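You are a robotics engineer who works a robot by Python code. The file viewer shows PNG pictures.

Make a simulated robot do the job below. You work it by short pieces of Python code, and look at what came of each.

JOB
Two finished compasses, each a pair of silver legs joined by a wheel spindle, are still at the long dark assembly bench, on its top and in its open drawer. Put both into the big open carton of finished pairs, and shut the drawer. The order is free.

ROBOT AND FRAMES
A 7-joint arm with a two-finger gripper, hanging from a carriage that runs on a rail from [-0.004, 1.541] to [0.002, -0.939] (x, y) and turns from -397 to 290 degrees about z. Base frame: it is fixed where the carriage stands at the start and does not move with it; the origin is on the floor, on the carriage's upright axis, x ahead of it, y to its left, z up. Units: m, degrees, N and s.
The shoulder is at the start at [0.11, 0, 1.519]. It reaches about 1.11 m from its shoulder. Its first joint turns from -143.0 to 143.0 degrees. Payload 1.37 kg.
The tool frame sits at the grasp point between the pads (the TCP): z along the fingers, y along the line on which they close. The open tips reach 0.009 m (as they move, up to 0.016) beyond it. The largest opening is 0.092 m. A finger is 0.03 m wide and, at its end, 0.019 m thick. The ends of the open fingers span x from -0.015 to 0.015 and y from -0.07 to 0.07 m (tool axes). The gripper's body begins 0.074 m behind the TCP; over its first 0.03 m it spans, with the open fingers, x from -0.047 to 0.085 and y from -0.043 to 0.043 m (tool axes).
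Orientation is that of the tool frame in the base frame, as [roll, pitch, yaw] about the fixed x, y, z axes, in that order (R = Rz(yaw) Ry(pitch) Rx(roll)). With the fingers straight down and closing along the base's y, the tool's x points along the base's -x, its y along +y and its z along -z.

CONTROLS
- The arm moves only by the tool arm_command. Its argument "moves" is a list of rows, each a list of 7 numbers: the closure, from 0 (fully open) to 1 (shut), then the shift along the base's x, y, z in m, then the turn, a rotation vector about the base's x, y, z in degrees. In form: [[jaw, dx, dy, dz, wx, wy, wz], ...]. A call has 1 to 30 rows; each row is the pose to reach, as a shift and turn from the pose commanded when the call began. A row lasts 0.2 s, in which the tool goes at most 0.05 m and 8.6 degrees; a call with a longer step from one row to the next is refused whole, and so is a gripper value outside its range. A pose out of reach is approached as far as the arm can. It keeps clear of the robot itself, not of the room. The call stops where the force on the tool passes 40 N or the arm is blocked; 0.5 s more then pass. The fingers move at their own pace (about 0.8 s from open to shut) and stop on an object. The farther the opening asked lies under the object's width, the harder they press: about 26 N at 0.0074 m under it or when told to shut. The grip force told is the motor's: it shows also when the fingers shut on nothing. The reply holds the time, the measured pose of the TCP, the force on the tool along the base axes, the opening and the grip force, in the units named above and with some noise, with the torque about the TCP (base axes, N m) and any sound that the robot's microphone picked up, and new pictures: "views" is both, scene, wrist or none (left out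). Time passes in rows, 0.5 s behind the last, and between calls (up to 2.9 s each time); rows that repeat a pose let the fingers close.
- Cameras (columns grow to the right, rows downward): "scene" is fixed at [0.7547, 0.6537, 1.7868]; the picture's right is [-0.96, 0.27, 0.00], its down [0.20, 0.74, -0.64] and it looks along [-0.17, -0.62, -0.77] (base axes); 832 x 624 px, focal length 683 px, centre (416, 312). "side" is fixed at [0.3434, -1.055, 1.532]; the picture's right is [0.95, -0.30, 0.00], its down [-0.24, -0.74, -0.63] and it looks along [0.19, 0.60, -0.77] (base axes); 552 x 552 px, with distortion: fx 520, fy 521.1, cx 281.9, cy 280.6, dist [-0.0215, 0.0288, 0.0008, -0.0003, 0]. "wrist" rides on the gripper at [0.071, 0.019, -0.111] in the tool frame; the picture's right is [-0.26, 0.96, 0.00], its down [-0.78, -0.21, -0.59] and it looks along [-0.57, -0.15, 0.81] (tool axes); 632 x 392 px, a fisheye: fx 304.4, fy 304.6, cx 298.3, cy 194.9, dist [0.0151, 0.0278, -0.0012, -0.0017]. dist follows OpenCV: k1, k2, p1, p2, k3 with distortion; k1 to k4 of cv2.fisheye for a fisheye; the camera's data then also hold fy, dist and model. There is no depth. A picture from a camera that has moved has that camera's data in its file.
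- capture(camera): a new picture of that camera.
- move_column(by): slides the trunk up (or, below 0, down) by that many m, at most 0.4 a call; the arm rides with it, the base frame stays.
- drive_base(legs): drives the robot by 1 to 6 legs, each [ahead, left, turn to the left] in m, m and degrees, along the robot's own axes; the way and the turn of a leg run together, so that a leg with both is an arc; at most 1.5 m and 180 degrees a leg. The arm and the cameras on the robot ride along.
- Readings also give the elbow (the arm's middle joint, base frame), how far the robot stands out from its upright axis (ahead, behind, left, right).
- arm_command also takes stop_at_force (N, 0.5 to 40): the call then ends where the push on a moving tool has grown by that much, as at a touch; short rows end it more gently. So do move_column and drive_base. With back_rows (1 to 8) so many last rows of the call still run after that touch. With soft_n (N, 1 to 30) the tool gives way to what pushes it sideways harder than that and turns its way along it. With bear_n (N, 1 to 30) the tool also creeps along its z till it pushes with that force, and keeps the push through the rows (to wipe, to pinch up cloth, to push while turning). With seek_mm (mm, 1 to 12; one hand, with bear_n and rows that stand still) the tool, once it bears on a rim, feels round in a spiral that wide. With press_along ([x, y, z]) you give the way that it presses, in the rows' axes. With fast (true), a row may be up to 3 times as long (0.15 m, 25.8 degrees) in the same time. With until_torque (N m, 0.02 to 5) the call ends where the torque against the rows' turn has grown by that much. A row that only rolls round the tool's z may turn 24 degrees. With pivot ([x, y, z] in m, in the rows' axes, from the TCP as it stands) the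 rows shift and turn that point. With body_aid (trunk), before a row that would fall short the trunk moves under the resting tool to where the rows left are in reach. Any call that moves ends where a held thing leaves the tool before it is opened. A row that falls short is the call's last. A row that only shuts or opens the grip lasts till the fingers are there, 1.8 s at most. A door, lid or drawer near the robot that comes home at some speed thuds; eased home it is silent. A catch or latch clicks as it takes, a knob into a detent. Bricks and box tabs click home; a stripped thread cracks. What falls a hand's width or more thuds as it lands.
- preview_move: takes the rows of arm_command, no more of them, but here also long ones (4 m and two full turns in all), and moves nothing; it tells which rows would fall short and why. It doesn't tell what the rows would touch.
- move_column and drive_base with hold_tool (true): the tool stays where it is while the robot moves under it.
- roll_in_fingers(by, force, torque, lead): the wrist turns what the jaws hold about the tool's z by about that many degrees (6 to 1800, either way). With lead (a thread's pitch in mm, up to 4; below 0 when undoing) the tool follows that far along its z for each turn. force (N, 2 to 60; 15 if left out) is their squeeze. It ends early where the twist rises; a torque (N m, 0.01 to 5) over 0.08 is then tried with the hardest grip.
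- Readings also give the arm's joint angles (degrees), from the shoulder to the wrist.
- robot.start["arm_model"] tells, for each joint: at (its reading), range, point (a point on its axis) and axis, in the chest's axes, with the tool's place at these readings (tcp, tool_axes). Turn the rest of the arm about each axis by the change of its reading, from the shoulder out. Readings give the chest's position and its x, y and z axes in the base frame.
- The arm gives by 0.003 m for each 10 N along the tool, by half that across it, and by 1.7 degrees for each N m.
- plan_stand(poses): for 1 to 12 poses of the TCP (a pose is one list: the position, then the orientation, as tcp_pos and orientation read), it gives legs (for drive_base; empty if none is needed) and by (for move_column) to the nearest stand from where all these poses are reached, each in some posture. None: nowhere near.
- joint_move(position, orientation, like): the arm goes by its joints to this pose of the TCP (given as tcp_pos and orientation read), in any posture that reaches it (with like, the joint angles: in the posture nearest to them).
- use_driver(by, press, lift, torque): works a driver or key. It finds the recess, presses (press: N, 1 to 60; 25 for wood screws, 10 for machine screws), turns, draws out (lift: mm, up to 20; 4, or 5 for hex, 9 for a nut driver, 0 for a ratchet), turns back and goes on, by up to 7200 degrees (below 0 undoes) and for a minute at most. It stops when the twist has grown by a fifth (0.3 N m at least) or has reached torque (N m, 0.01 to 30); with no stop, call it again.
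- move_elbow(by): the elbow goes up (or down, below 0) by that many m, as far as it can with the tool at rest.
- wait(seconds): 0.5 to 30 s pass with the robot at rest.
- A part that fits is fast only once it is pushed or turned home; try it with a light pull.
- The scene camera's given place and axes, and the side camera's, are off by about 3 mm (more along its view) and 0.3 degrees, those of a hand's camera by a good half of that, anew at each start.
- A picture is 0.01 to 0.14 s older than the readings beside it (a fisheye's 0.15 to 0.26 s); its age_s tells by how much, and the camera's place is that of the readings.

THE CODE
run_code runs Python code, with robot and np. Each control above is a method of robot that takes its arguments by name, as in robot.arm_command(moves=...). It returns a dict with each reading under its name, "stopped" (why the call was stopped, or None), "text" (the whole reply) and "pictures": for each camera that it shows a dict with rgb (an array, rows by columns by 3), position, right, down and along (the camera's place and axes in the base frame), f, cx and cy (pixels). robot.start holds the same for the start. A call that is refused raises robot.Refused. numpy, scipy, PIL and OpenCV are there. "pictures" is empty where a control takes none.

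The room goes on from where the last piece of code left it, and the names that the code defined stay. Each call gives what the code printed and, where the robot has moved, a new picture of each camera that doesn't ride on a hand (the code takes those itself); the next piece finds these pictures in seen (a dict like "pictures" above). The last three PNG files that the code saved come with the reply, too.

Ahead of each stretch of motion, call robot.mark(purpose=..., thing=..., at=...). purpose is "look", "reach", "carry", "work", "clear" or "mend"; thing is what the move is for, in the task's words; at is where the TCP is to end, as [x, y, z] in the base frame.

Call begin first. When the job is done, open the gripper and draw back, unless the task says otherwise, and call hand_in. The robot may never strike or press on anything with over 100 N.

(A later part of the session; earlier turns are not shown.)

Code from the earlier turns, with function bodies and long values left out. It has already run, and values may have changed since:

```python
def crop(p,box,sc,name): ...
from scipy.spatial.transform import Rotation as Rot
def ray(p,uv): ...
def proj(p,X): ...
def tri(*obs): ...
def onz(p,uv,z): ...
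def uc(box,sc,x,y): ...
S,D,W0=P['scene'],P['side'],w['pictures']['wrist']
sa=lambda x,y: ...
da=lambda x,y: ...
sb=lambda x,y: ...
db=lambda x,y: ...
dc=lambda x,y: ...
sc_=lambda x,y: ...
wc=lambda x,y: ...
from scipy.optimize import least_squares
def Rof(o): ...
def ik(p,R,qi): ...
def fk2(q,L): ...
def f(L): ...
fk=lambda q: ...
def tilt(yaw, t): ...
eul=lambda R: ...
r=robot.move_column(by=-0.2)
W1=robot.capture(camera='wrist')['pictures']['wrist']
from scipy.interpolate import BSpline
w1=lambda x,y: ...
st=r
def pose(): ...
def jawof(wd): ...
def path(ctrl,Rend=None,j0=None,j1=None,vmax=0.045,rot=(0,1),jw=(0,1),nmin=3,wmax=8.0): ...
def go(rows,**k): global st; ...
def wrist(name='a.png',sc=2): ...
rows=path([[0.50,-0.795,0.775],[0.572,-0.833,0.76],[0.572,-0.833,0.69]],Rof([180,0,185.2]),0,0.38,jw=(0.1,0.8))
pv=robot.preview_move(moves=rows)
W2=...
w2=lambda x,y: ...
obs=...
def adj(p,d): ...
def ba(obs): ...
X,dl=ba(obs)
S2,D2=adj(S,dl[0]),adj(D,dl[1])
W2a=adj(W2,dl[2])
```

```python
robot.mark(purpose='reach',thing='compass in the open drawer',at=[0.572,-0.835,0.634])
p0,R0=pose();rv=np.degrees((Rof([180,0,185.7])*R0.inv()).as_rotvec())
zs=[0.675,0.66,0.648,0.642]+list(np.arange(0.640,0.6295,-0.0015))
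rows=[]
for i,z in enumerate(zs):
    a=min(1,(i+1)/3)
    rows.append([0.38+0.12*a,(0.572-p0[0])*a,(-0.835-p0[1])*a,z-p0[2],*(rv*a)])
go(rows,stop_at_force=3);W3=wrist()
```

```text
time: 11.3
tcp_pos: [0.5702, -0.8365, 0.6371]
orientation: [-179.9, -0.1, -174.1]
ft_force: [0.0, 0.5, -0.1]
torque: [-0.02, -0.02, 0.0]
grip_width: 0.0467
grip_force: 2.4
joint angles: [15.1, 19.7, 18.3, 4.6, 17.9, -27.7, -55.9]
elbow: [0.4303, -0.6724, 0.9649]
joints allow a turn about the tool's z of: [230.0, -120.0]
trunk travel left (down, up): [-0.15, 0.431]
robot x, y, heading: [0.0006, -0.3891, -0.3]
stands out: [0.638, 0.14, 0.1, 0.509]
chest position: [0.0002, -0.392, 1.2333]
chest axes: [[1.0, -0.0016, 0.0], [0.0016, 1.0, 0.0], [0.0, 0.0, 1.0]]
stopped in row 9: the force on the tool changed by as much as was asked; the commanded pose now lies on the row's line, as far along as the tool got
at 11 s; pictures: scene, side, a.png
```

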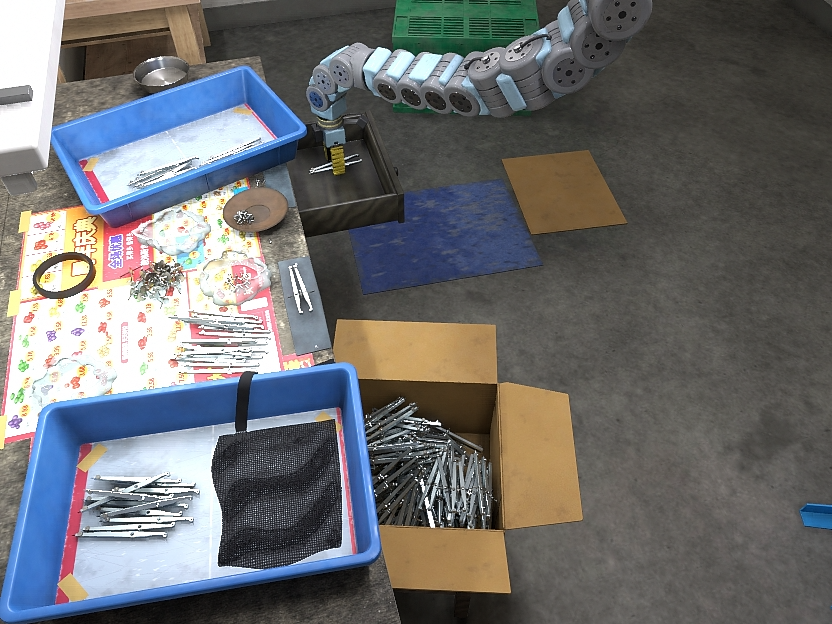

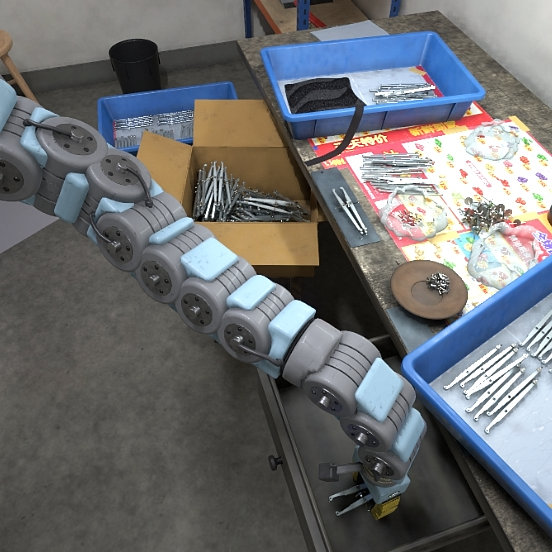

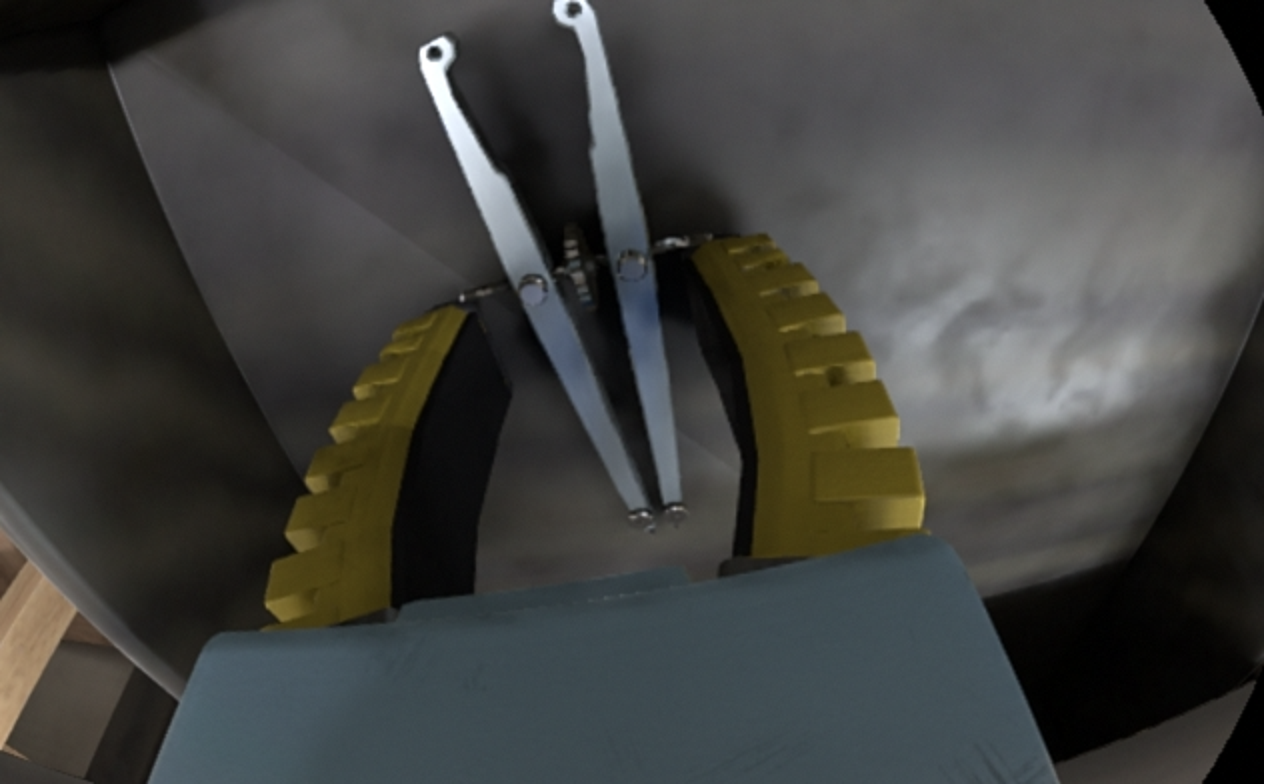

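```python
w3=lambda x,y:(W3,uc((0,0),2,x,y))
obs['B_tip1'].append(w3(573,9));obs['B_tip2'].append(w3(435,53));obs['B_n1'].append(w3(632,265));obs['B_n2'].append(w3(533,291));obs['B_sp1'].append(w3(712,236));obs['B_sp2'].append(w3(459,299));obs['B_head'].append(w3(661,522))
obs['B_h1']=[w2(655,393),w3(675,510)];obs['B_h2']=[w2(627,401),w3(640,516)]
obs['floorc']=[w2(213,37),w3(108,62)]
X,dl=ba(obs)
p0,R0=pose()
for n,v in X.items():
    if n[0] in 'Bf':print(n,v,R0.inv().apply(v-p0))
crop(W3,(190,90,410,220),6,'a.png')
```

```text
rms 0.4802747987978805 [[-0.2117  0.1005  1.5979 -0.181   0.0341 -0.2595]
 [-0.7882  1.0328 -1.9341 -0.0747 -0.0902 -0.0563]
 [ 0.5175  0.2168 -0.3235 -0.1569 -0.0861  0.0074]]
B_tip1 [ 0.4987 -0.8282  0.6341] [0.0703 0.0156 0.0031]
B_tip2 [ 0.5012 -0.8534  0.6338] [ 0.0704 -0.0097  0.0035]
B_n1 [ 0.5505 -0.8251  0.6307] [0.0184 0.0134 0.0064]
B_n2 [ 0.5525 -0.8463  0.6315] [ 0.0186 -0.008   0.0057]
B_sp1 [ 0.5469 -0.8081  0.6305] [0.0203 0.0306 0.0066]
B_sp2 [ 0.553  -0.8634  0.629 ] [ 0.0199 -0.025   0.0082]
B_head [ 0.6364 -0.8276  0.6253] [-0.0668  0.0021  0.0116]
fTL [ 0.4409 -0.5912  0.6998] [ 0.1035  0.2572 -0.0629]
fTR [ 0.4427 -0.9505  0.6974] [ 0.1387 -0.1004 -0.0599]
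fBL [ 0.4413 -0.5918  0.605 ] [0.103  0.2567 0.0318]
B_h1 [ 0.6291 -0.8225  0.6276] [-0.06    0.0079  0.0094]
B_h2 [ 0.6329 -0.8329  0.6249] [-0.0628 -0.0029  0.0121]
floorc [ 0.4779 -0.9334  0.6222] [ 0.1018 -0.0868  0.0152]
at 11 s; pictures: a.png
```

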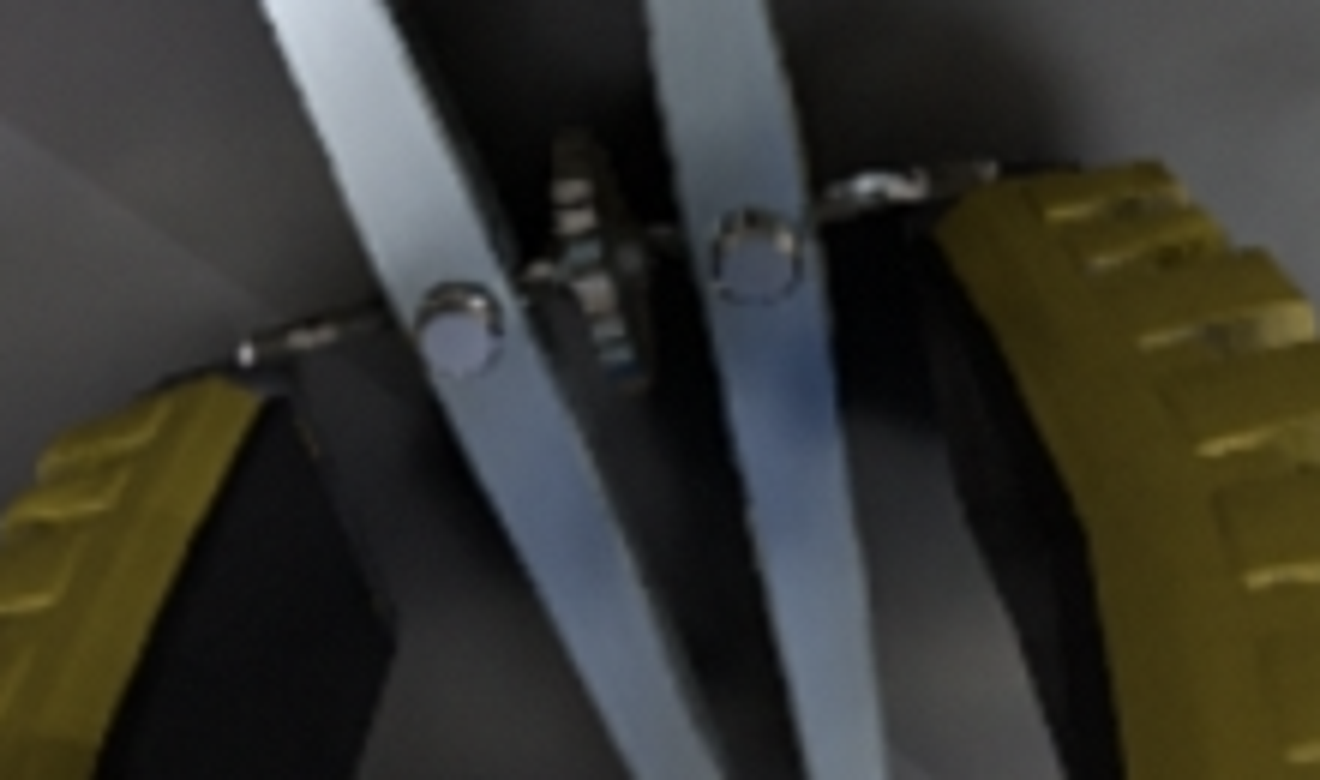

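```python
robot.mark(purpose='reach',thing='compass in the open drawer',at=[0.5702,-0.8345,0.636])
go([[0.6,0,0.002,0,0,0,0],[0.72,0,0.002,-0.0008,0,0,0],[1.0,0,0.002,-0.0008,0,0,0]]);W4=wrist()
```

```text
time: 12.8
tcp_pos: [0.5685, -0.8322, 0.6391]
orientation: [-179.9, -0.1, -174.2]
ft_force: [0.9, -0.7, 4.8]
torque: [-0.02, 0.03, 0.01]
grip_width: 0.0197
grip_force: 28.2
joint angles: [14.0, 19.2, 19.0, 5.2, 19.2, -28.1, -55.2]
elbow: [0.4276, -0.6652, 0.9634]
joints allow a turn about the tool's z of: [230.0, -120.0]
trunk travel left (down, up): [-0.15, 0.431]
robot x, y, heading: [0.0006, -0.3891, -0.3]
stands out: [0.638, 0.14, 0.1, 0.507]
chest position: [0.0006, -0.3924, 1.2332]
chest axes: [[1.0, -0.0016, 0.0004], [0.0016, 1.0, -0.0004], [-0.0004, 0.0004, 1.0]]
at 13 s; pictures: scene, side, a.png
```

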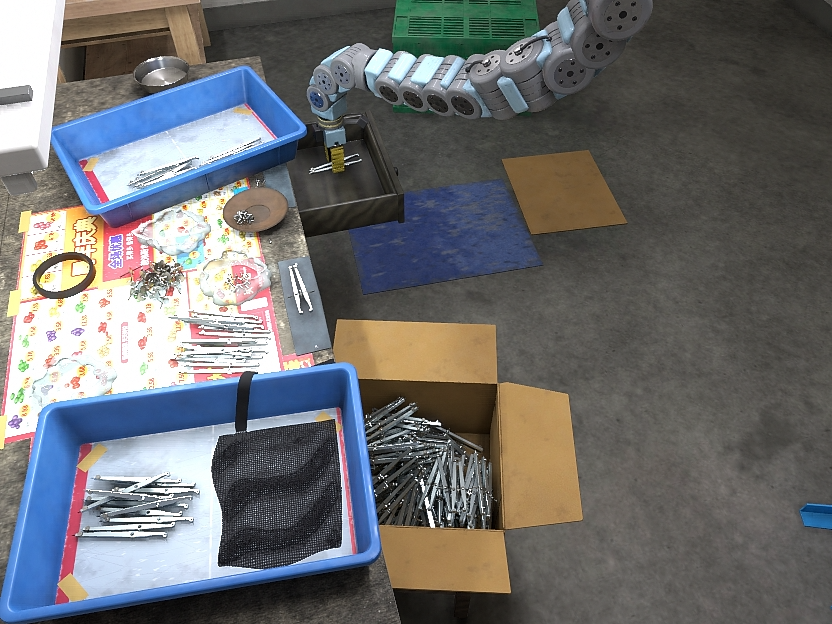

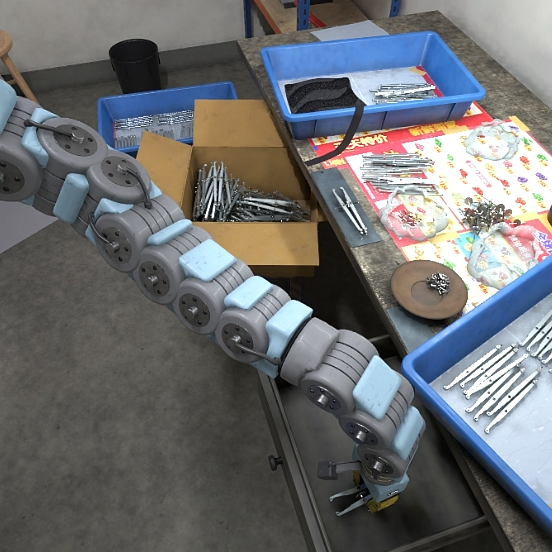

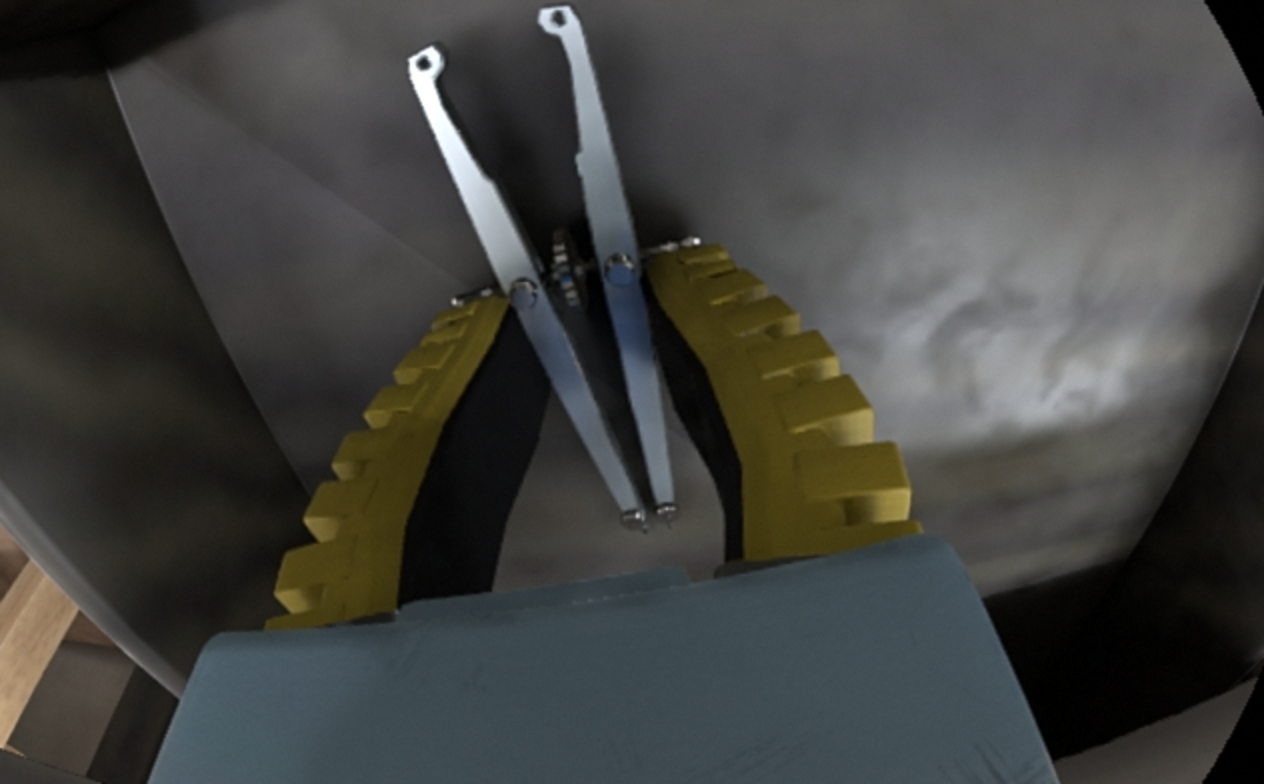

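```python
robot.mark(purpose='carry',thing='compass from the drawer, to the big open carton',at=[0.55,-0.03,0.55])
rows=path([[0.568,-0.833,0.69],[0.553,-0.815,0.73]],None,1.0,vmax=0.03)
go(rows);W5=wrist()
```

```text
time: 14.4
tcp_pos: [0.5553, -0.8149, 0.7267]
orientation: [180.0, -0.1, -174.2]
ft_force: [0.0, -0.4, -0.4]
torque: [0.02, 0.01, -0.02]
grip_width: 0.0188
grip_force: 27.7
joint angles: [4.2, 15.1, 29.3, 11.8, 38.6, -35.2, -47.2]
elbow: [0.3852, -0.6648, 0.9833]
joints allow a turn about the tool's z of: [240.0, -120.0]
trunk travel left (down, up): [-0.15, 0.431]
robot x, y, heading: [0.0007, -0.3891, -0.3]
stands out: [0.624, 0.14, 0.1, 0.488]
chest position: [0.0003, -0.392, 1.2332]
chest axes: [[1.0, -0.0015, 0.0001], [0.0015, 1.0, 0.0], [-0.0001, 0.0, 1.0]]
at 14 s; pictures: scene, side, a.png
```

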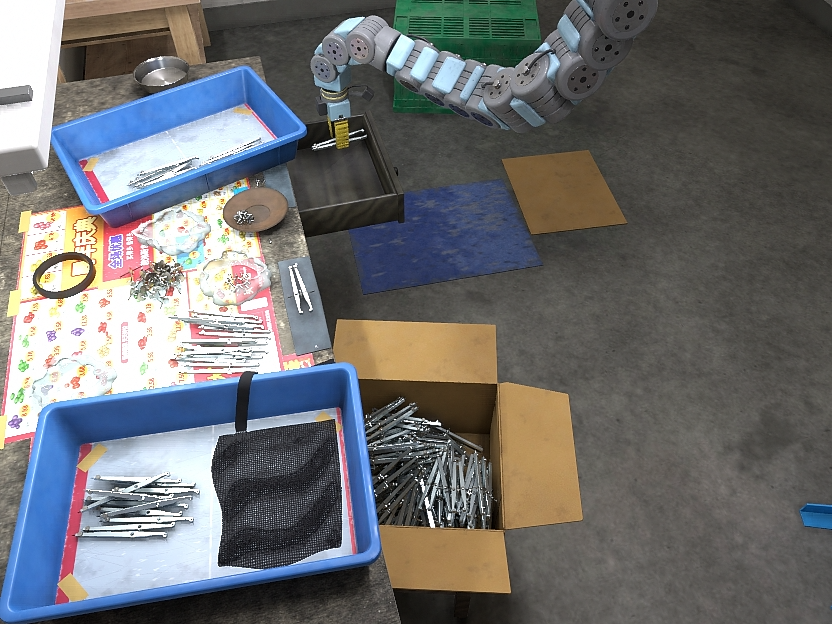

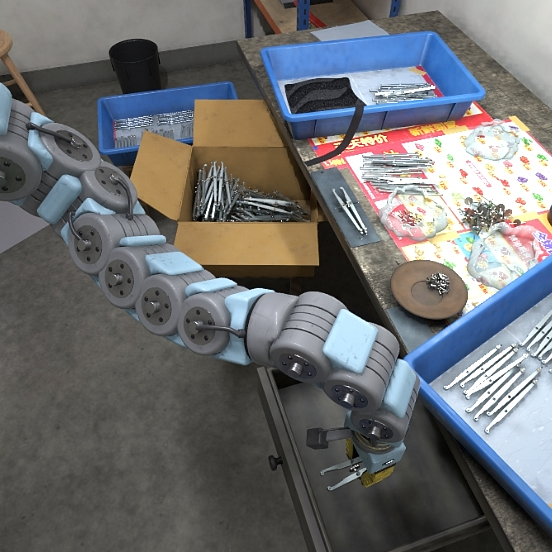

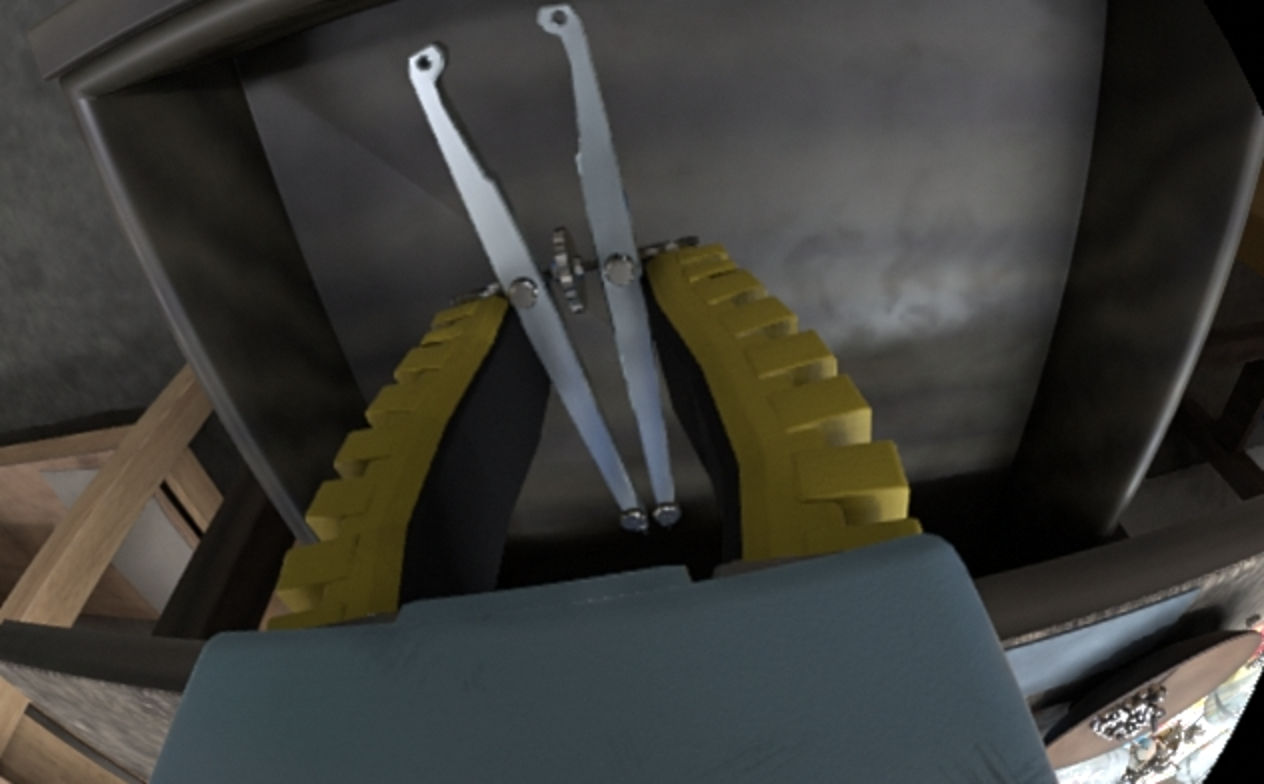

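```python
rows=path([[0.545,-0.76,0.755],[0.545,-0.52,0.76],[0.55,-0.2,0.70],[0.555,-0.02,0.675],[0.555,-0.02,0.60]],Rof([180,0,163]),1.0,vmax=0.046)
pv=robot.preview_move(moves=rows);print(len(rows),pv['text'])
if 'every row' in pv['text']:
    go(rows);W6=wrist()
```

```text
21 every row is in reach
time: 19.1
tcp_pos: [0.5535, -0.0204, 0.6028]
orientation: [179.9, -0.1, 163.2]
ft_force: [0.4, 1.2, -0.1]
torque: [-0.04, -0.03, 0.05]
grip_width: 0.0188
grip_force: 28.0
joint angles: [-67.8, 12.1, 19.6, 12.9, 30.9, -31.4, 61.3]
elbow: [0.3926, -0.1769, 0.898]
joints allow a turn about the tool's z of: [130.0, -230.0]
trunk travel left (down, up): [-0.15, 0.431]
robot x, y, heading: [0.0006, -0.3891, -0.3]
stands out: [0.621, 0.14, 0.441, 0.112]
chest position: [0.0003, -0.392, 1.2334]
chest axes: [[1.0, -0.0016, 0.0], [0.0016, 1.0, 0.0], [0.0, 0.0, 1.0]]
at 19 s; pictures: scene, side, a.png
```

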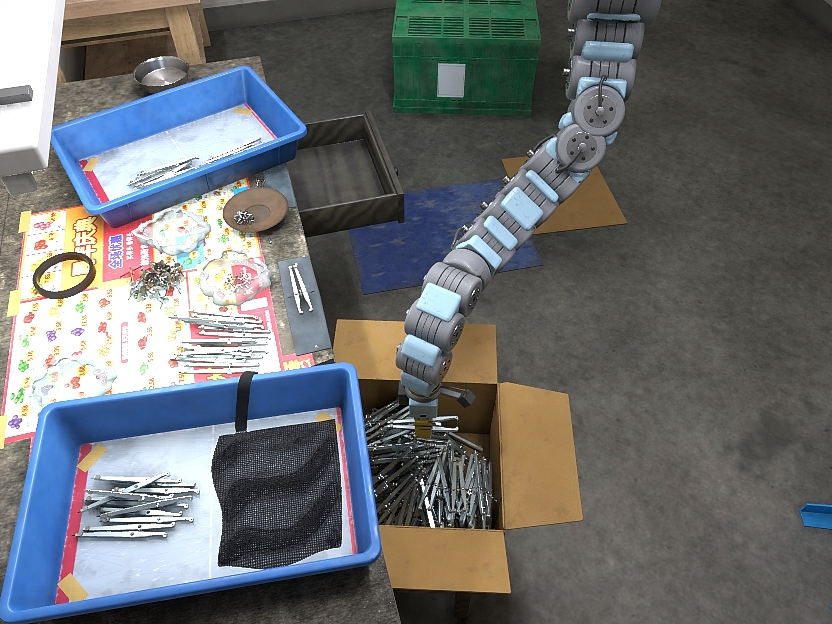

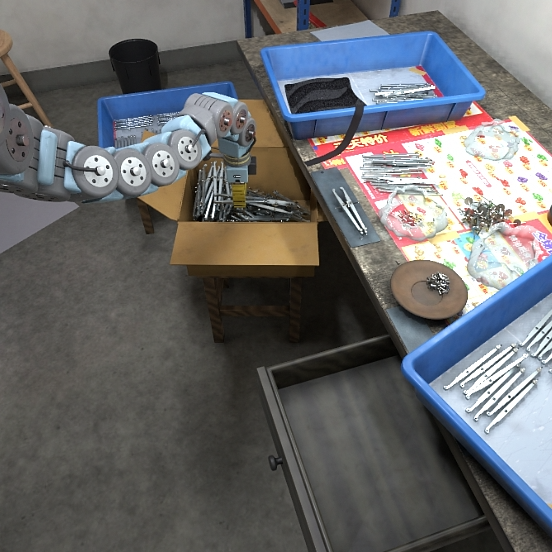

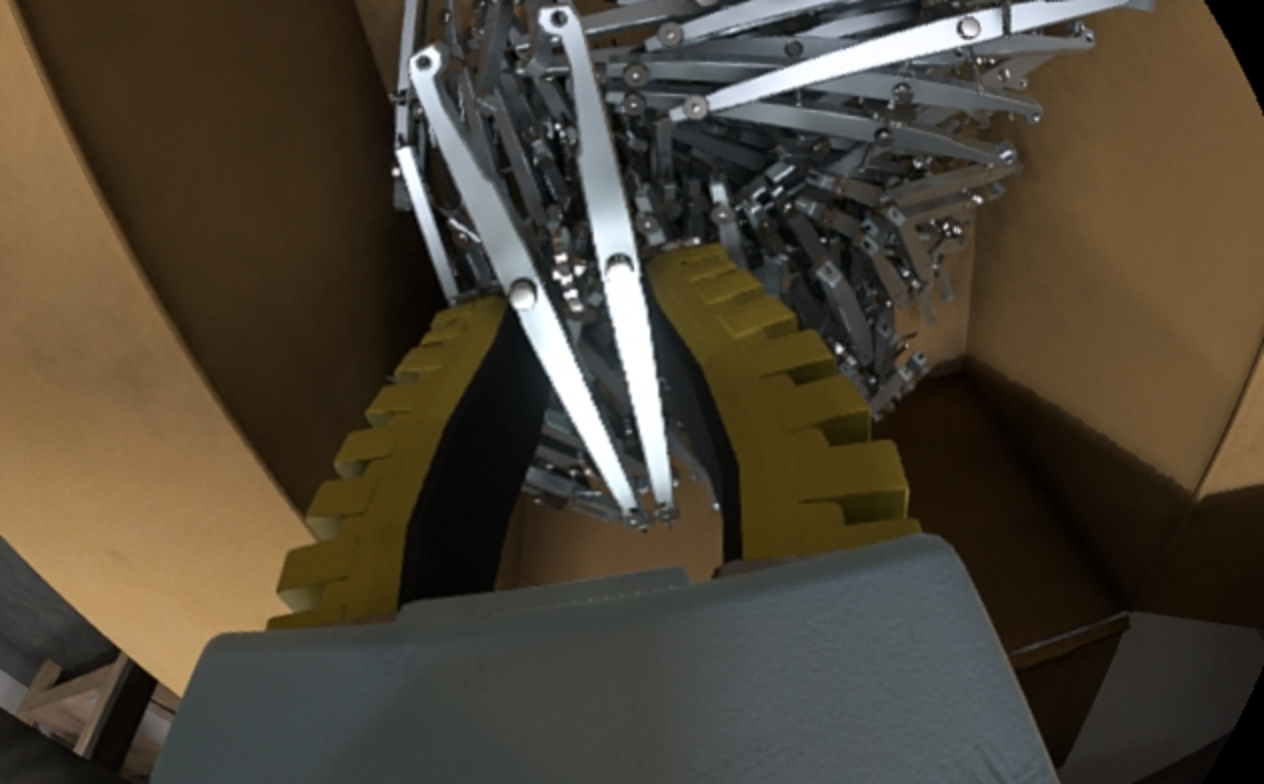

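```python
robot.mark(purpose='carry',thing='compass from the drawer, onto the heap in the carton',at=[0.554,-0.024,0.53])
p0,R0=pose()
zs=[0.585,0.57,0.555]+list(np.arange(0.551,0.48,-0.0035))
rows=[[1.0,0,-0.004*min(1,(i+1)/3),z-p0[2],0,0,0] for i,z in enumerate(zs)]
print(robot.preview_move(moves=rows)['text'])
go(rows,stop_at_force=2.5);W7=wrist()
```

```text
would fall short: row 24 (row 24: the arm can't take that pose from this posture; short by 0.006 m and 0.0 degrees; the last pose is in reach with the trunk moved by -0.05 m; with body_aid the robot looks for a place from which the rows are in reach)
time: 21.3
tcp_pos: [0.5538, -0.0239, 0.5696]
orientation: [179.9, -0.2, 163.2]
ft_force: [-0.1, -0.8, -0.8]
torque: [-0.02, -0.01, 0.01]
grip_width: 0.0188
grip_force: 27.7
joint angles: [-71.3, 12.9, 20.1, 9.6, 30.5, -28.6, 57.6]
elbow: [0.3894, -0.1677, 0.8895]
joints allow a turn about the tool's z of: [130.0, -230.0]
trunk travel left (down, up): [-0.149, 0.432]
robot x, y, heading: [0.0006, -0.3891, -0.3]
stands out: [0.622, 0.14, 0.437, 0.112]
chest position: [0.0003, -0.3947, 1.2321]
chest axes: [[1.0, -0.0016, 0.0], [0.0016, 1.0, 0.0], [0.0, 0.0, 1.0]]
stopped in row 3: the force on the tool changed by as much as was asked; the commanded pose now lies on the row's line, as far along as the tool got
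at 21 s; pictures: scene, side, a.png
```

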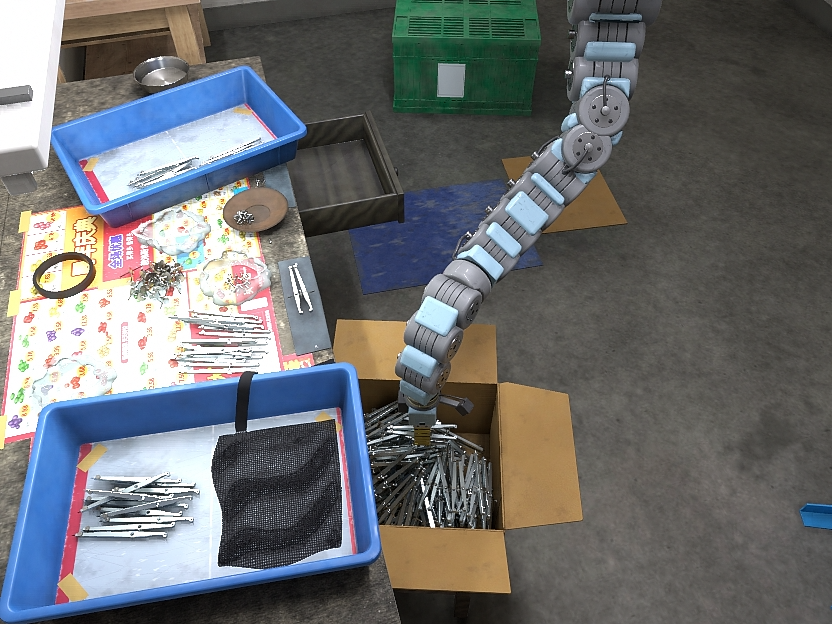

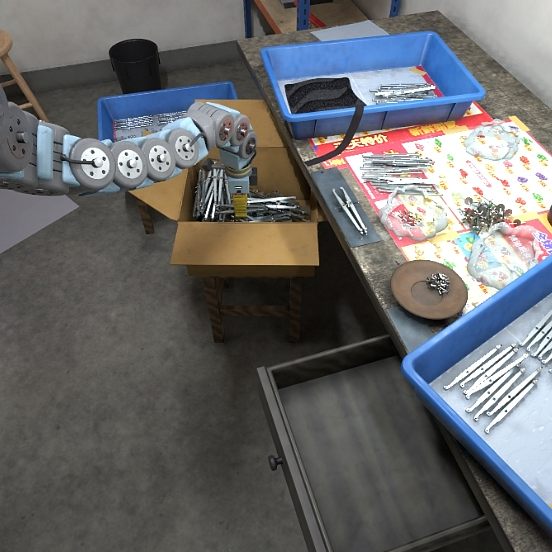

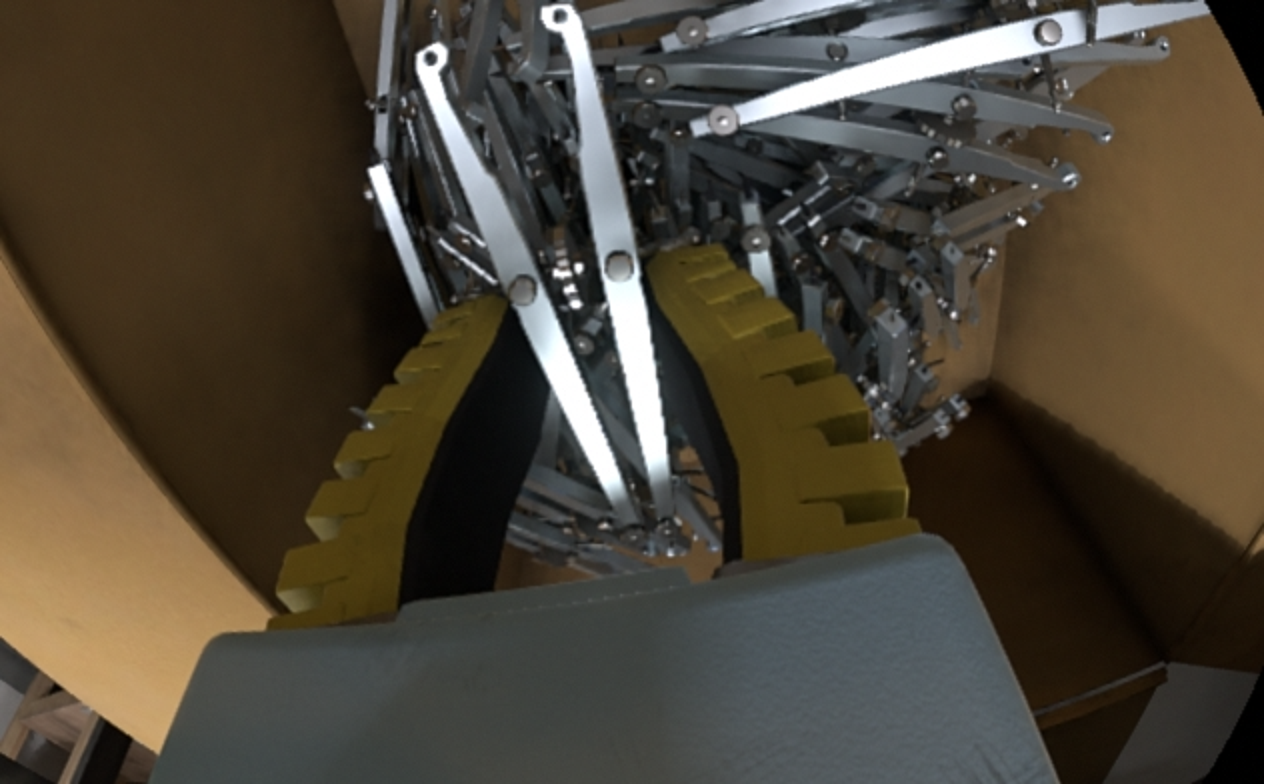

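```python
w6=lambda x,y:(W6,uc((0,0),2,x,y));w7=lambda x,y:(W7,uc((0,0),2,x,y))
for a,b in [((695,107),(722,121)),((720,215),(756,240)),((968,27),(1047,32)),((826,272),(889,322)),((405,150),(378,168)),((670,35),(691,31))]:print(tri(w6(*a),w7(*b)))
robot.mark(purpose='clear',thing='compass from the drawer, in the carton',at=[0.554,-0.024,0.63])
go([[0.5,0,0,0,0,0,0],[0.5,0,0,0.012,0,0,0],[0.5,0,0,0.036,0,0,0],[0.5,0,-0.004,0.06,0,0,0]]);W8=wrist()
```

```text
(array([0.5402, 0.0269, 0.4905]), [0.0002, 0.0002])
(array([0.5736, 0.0168, 0.509 ]), [0.0016, 0.0016])
(array([0.5434, 0.1105, 0.5392]), [0.0009, 0.0009])
(array([0.581 , 0.0356, 0.5639]), [0.0012, 0.0012])
(array([ 0.4942, -0.0595,  0.5194]), [0.0011, 0.0011])
(array([0.5137, 0.0333, 0.477 ]), [0.0011, 0.0011])
time: 22.8
tcp_pos: [0.5541, -0.0274, 0.6292]
orientation: [179.7, 0.1, 163.2]
ft_force: [0.1, 0.5, -0.2]
torque: [0.04, 0.03, -0.03]
grip_width: 0.0463
grip_force: 2.6
joint angles: [-68.0, 11.2, 21.8, 14.9, 35.7, -33.2, 64.0]
elbow: [0.3984, -0.1942, 0.902]
joints allow a turn about the tool's z of: [130.0, -230.0]
trunk travel left (down, up): [-0.149, 0.432]
robot x, y, heading: [0.0006, -0.3891, -0.3]
stands out: [0.62, 0.14, 0.434, 0.112]
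chest position: [0.0003, -0.3945, 1.2321]
chest axes: [[1.0, -0.0015, 0.0], [0.0015, 1.0, 0.0001], [0.0, -0.0001, 1.0]]
at 23 s; pictures: scene, side, a.png
```

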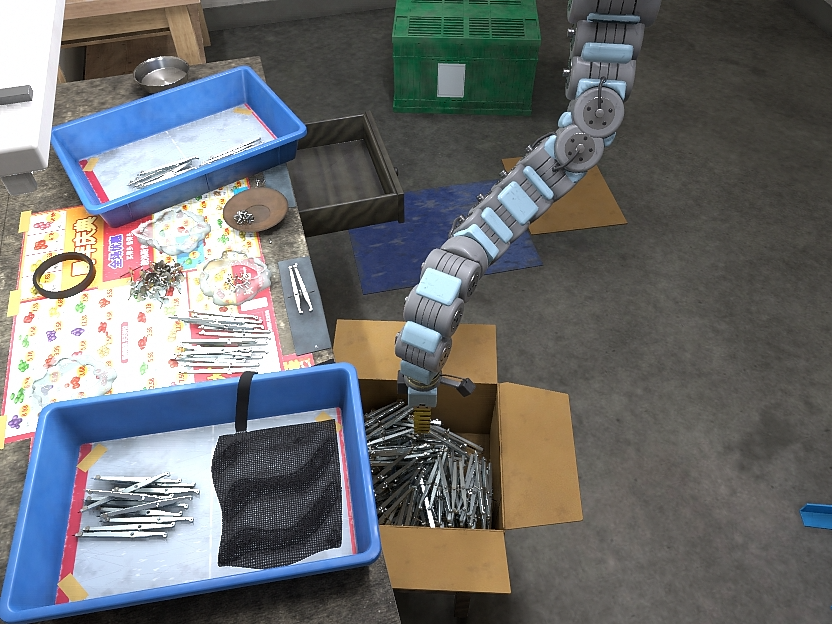

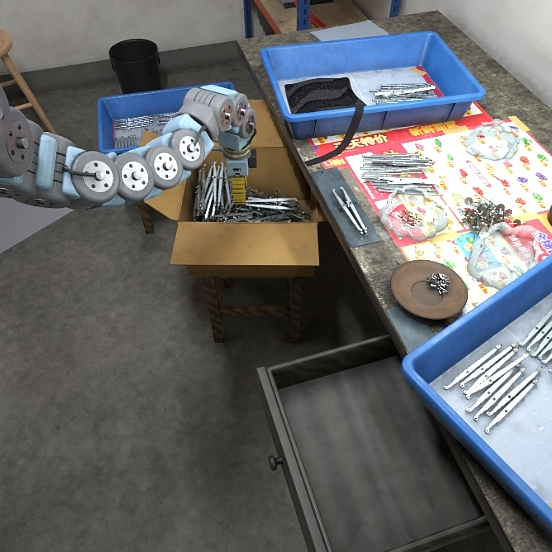

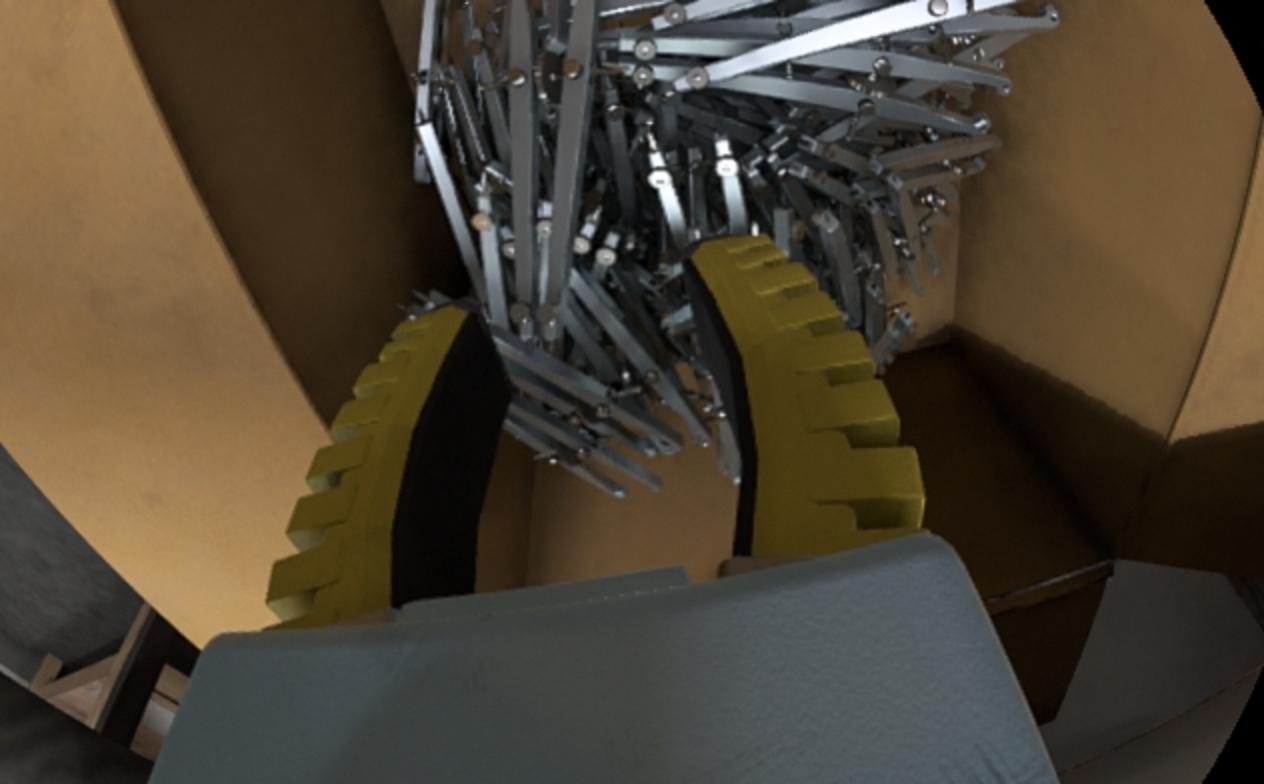

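```python
for n,v in X.items():
    if n[0] in 'Am':print(n,v)
S2,D2=adj(S,dl[0]),adj(D,dl[1])
print('bag',tri((S2,sa(88,245)[1]),(D2,da(640,480)[1])))
robot.mark(purpose='reach',thing='compass on the bench top',at=[0.7365,-0.309,0.757])
rows=path([[0.556,-0.06,0.72],[0.60,-0.24,0.815],[0.7365,-0.309,0.83],[0.7365,-0.309,0.795]],Rof([180,0,92.7]),0.5,rot=(0.05,0.9))
pv=robot.preview_move(moves=rows);print(len(rows),pv['text'])
if 'every row' in pv['text']:
    go(rows);W9=wrist()
```

```text
A_tip1 [ 0.7223 -0.2364  0.7556]
A_tip2 [ 0.7422 -0.2358  0.7557]
A_head1 [ 0.7327 -0.3718  0.7497]
A_head2 [ 0.7444 -0.3701  0.7477]
A_sp1 [ 0.7071 -0.2882  0.7497]
A_sp2 [ 0.7623 -0.2859  0.7497]
mat1 [ 0.7659 -0.3995  0.7402]
mat2 [ 0.7004 -0.3981  0.7397]
mat3 [ 0.7008 -0.1474  0.7393]
mat4 [ 0.7665 -0.1451  0.74  ]
bag (array([ 0.7859, -0.3455,  0.7594]), [0.0003, 0.0003])
13 would fall short: row 8, 9, 10, 11 (row 8: joint 3, 6 at its end (1 is at the shoulder); short by 0.044 m and 8.0 degrees; another posture of the arm reaches the last pose; with body_aid the robot looks for a place from which the rows are in reach)
at 23 s; pictures: scene, side
```

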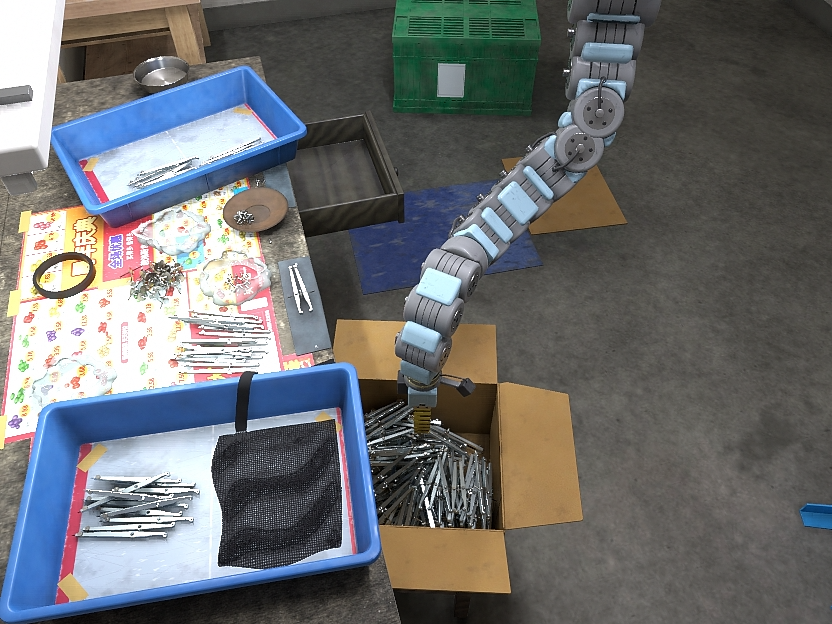

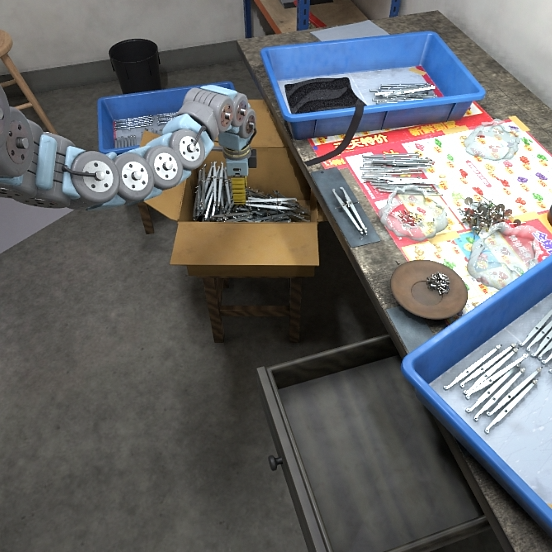

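```python
cands=[[[0.56,-0.06,0.71],[0.63,-0.21,0.795],[0.7365,-0.309,0.795]],
[[0.565,-0.06,0.70],[0.63,-0.20,0.785],[0.7365,-0.309,0.79]],
[[0.57,-0.06,0.70],[0.645,-0.20,0.785],[0.7365,-0.309,0.787]]]
p0,R0=pose()
for c in cands:
    rows=path(c,Rof([180,0,92.7]),0.5,rot=(0.05,0.95),vmax=0.04)
    pv=robot.preview_move(moves=rows);print(len(rows),pv['text']);print(np.array(rows)[:,1:4]+p0)
```

```text
13 every row is in reach
[[ 0.5549 -0.0315  0.6388]
 [ 0.5578 -0.0428  0.6612]
 [ 0.5646 -0.0633  0.6916]
 [ 0.5741 -0.0877  0.7181]
 [ 0.586  -0.1153  0.7402]
 [ 0.5999 -0.145   0.7579]
 [ 0.6175 -0.1749  0.7714]
 [ 0.6384 -0.2041  0.7812]
 [ 0.6617 -0.2324  0.788 ]
 [ 0.6866 -0.2599  0.7922]
 [ 0.7128 -0.2864  0.7944]
 [ 0.73   -0.3029  0.795 ]
 [ 0.7365 -0.309   0.795 ]]
13 every row is in reach
[[ 0.5556 -0.0318  0.6383]
 [ 0.5601 -0.0439  0.6595]
 [ 0.5686 -0.065   0.688 ]
 [ 0.5792 -0.0896  0.7129]
 [ 0.5914 -0.1168  0.734 ]
 [ 0.6054 -0.1457  0.7513]
 [ 0.6232 -0.1748  0.7643]
 [ 0.6437 -0.2035  0.7739]
 [ 0.666  -0.2315  0.7807]
 [ 0.6897 -0.259   0.7854]
 [ 0.7143 -0.2858  0.7885]
 [ 0.7304 -0.3027  0.7897]
 [ 0.7365 -0.309   0.79  ]]
12 every row is in reach
[[ 0.5564 -0.0322  0.639 ]
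 [ 0.563  -0.0453  0.6617]
 [ 0.5749 -0.0684  0.6919]
 [ 0.589  -0.0952  0.7177]
 [ 0.6047 -0.1248  0.7393]
 [ 0.6225 -0.156   0.7563]
 [ 0.6431 -0.1878  0.7686]
 [ 0.6656 -0.2195  0.7772]
 [ 0.6894 -0.2509  0.7827]
 [ 0.7142 -0.282   0.7858]
 [ 0.7304 -0.3017  0.7868]
 [ 0.7365 -0.309   0.787 ]]
at 23 s; pictures: scene, side
```

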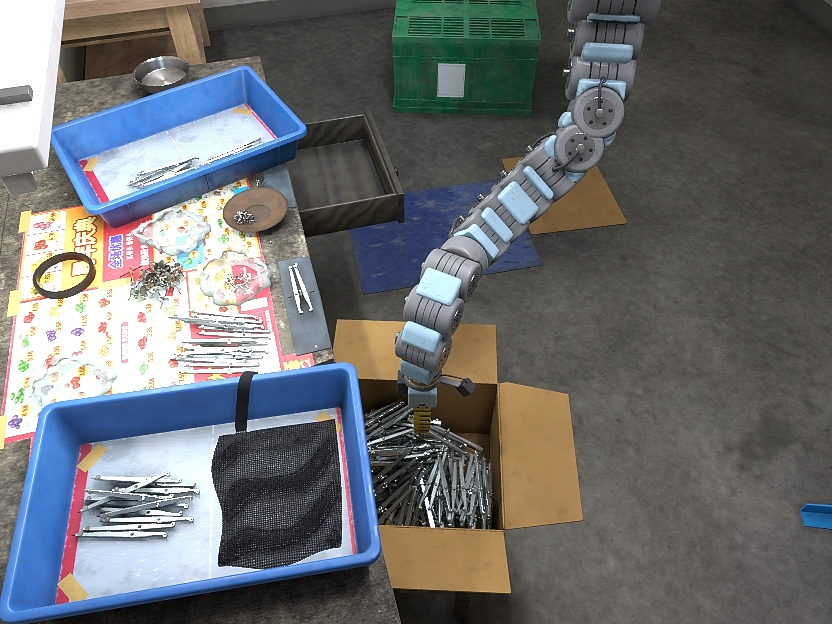

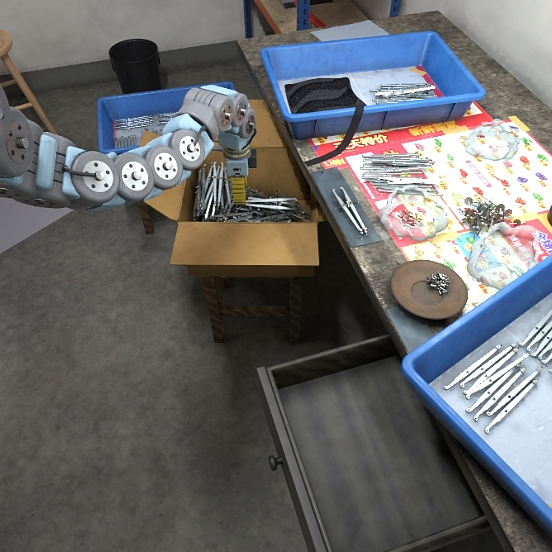

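```python
robot.mark(purpose='reach',thing='compass on the bench top',at=[0.7365,-0.309,0.757])
rows=path(cands[0],Rof([180,0,92.7]),0.5,rot=(0.05,0.95),vmax=0.04)
go(rows);W9=wrist()
```

```text
time: 26.0
tcp_pos: [0.7372, -0.308, 0.7925]
orientation: [179.9, 0.0, 92.6]
ft_force: [0.1, 0.1, -0.6]
torque: [0.0, -0.01, -0.04]
grip_width: 0.0463
grip_force: 2.4
joint angles: [-48.3, 18.4, 30.2, 11.0, 32.1, -37.2, 93.2]
elbow: [0.5121, -0.33, 1.0326]
joints allow a turn about the tool's z of: [90.0, -270.0]
trunk travel left (down, up): [-0.149, 0.432]
robot x, y, heading: [0.0006, -0.3891, -0.3]
stands out: [0.794, 0.14, 0.186, 0.112]
chest position: [0.0004, -0.3947, 1.2318]
chest axes: [[1.0, -0.0016, 0.0], [0.0016, 1.0, 0.0], [0.0, 0.0, 1.0]]
at 26 s; pictures: scene, side, a.png
```

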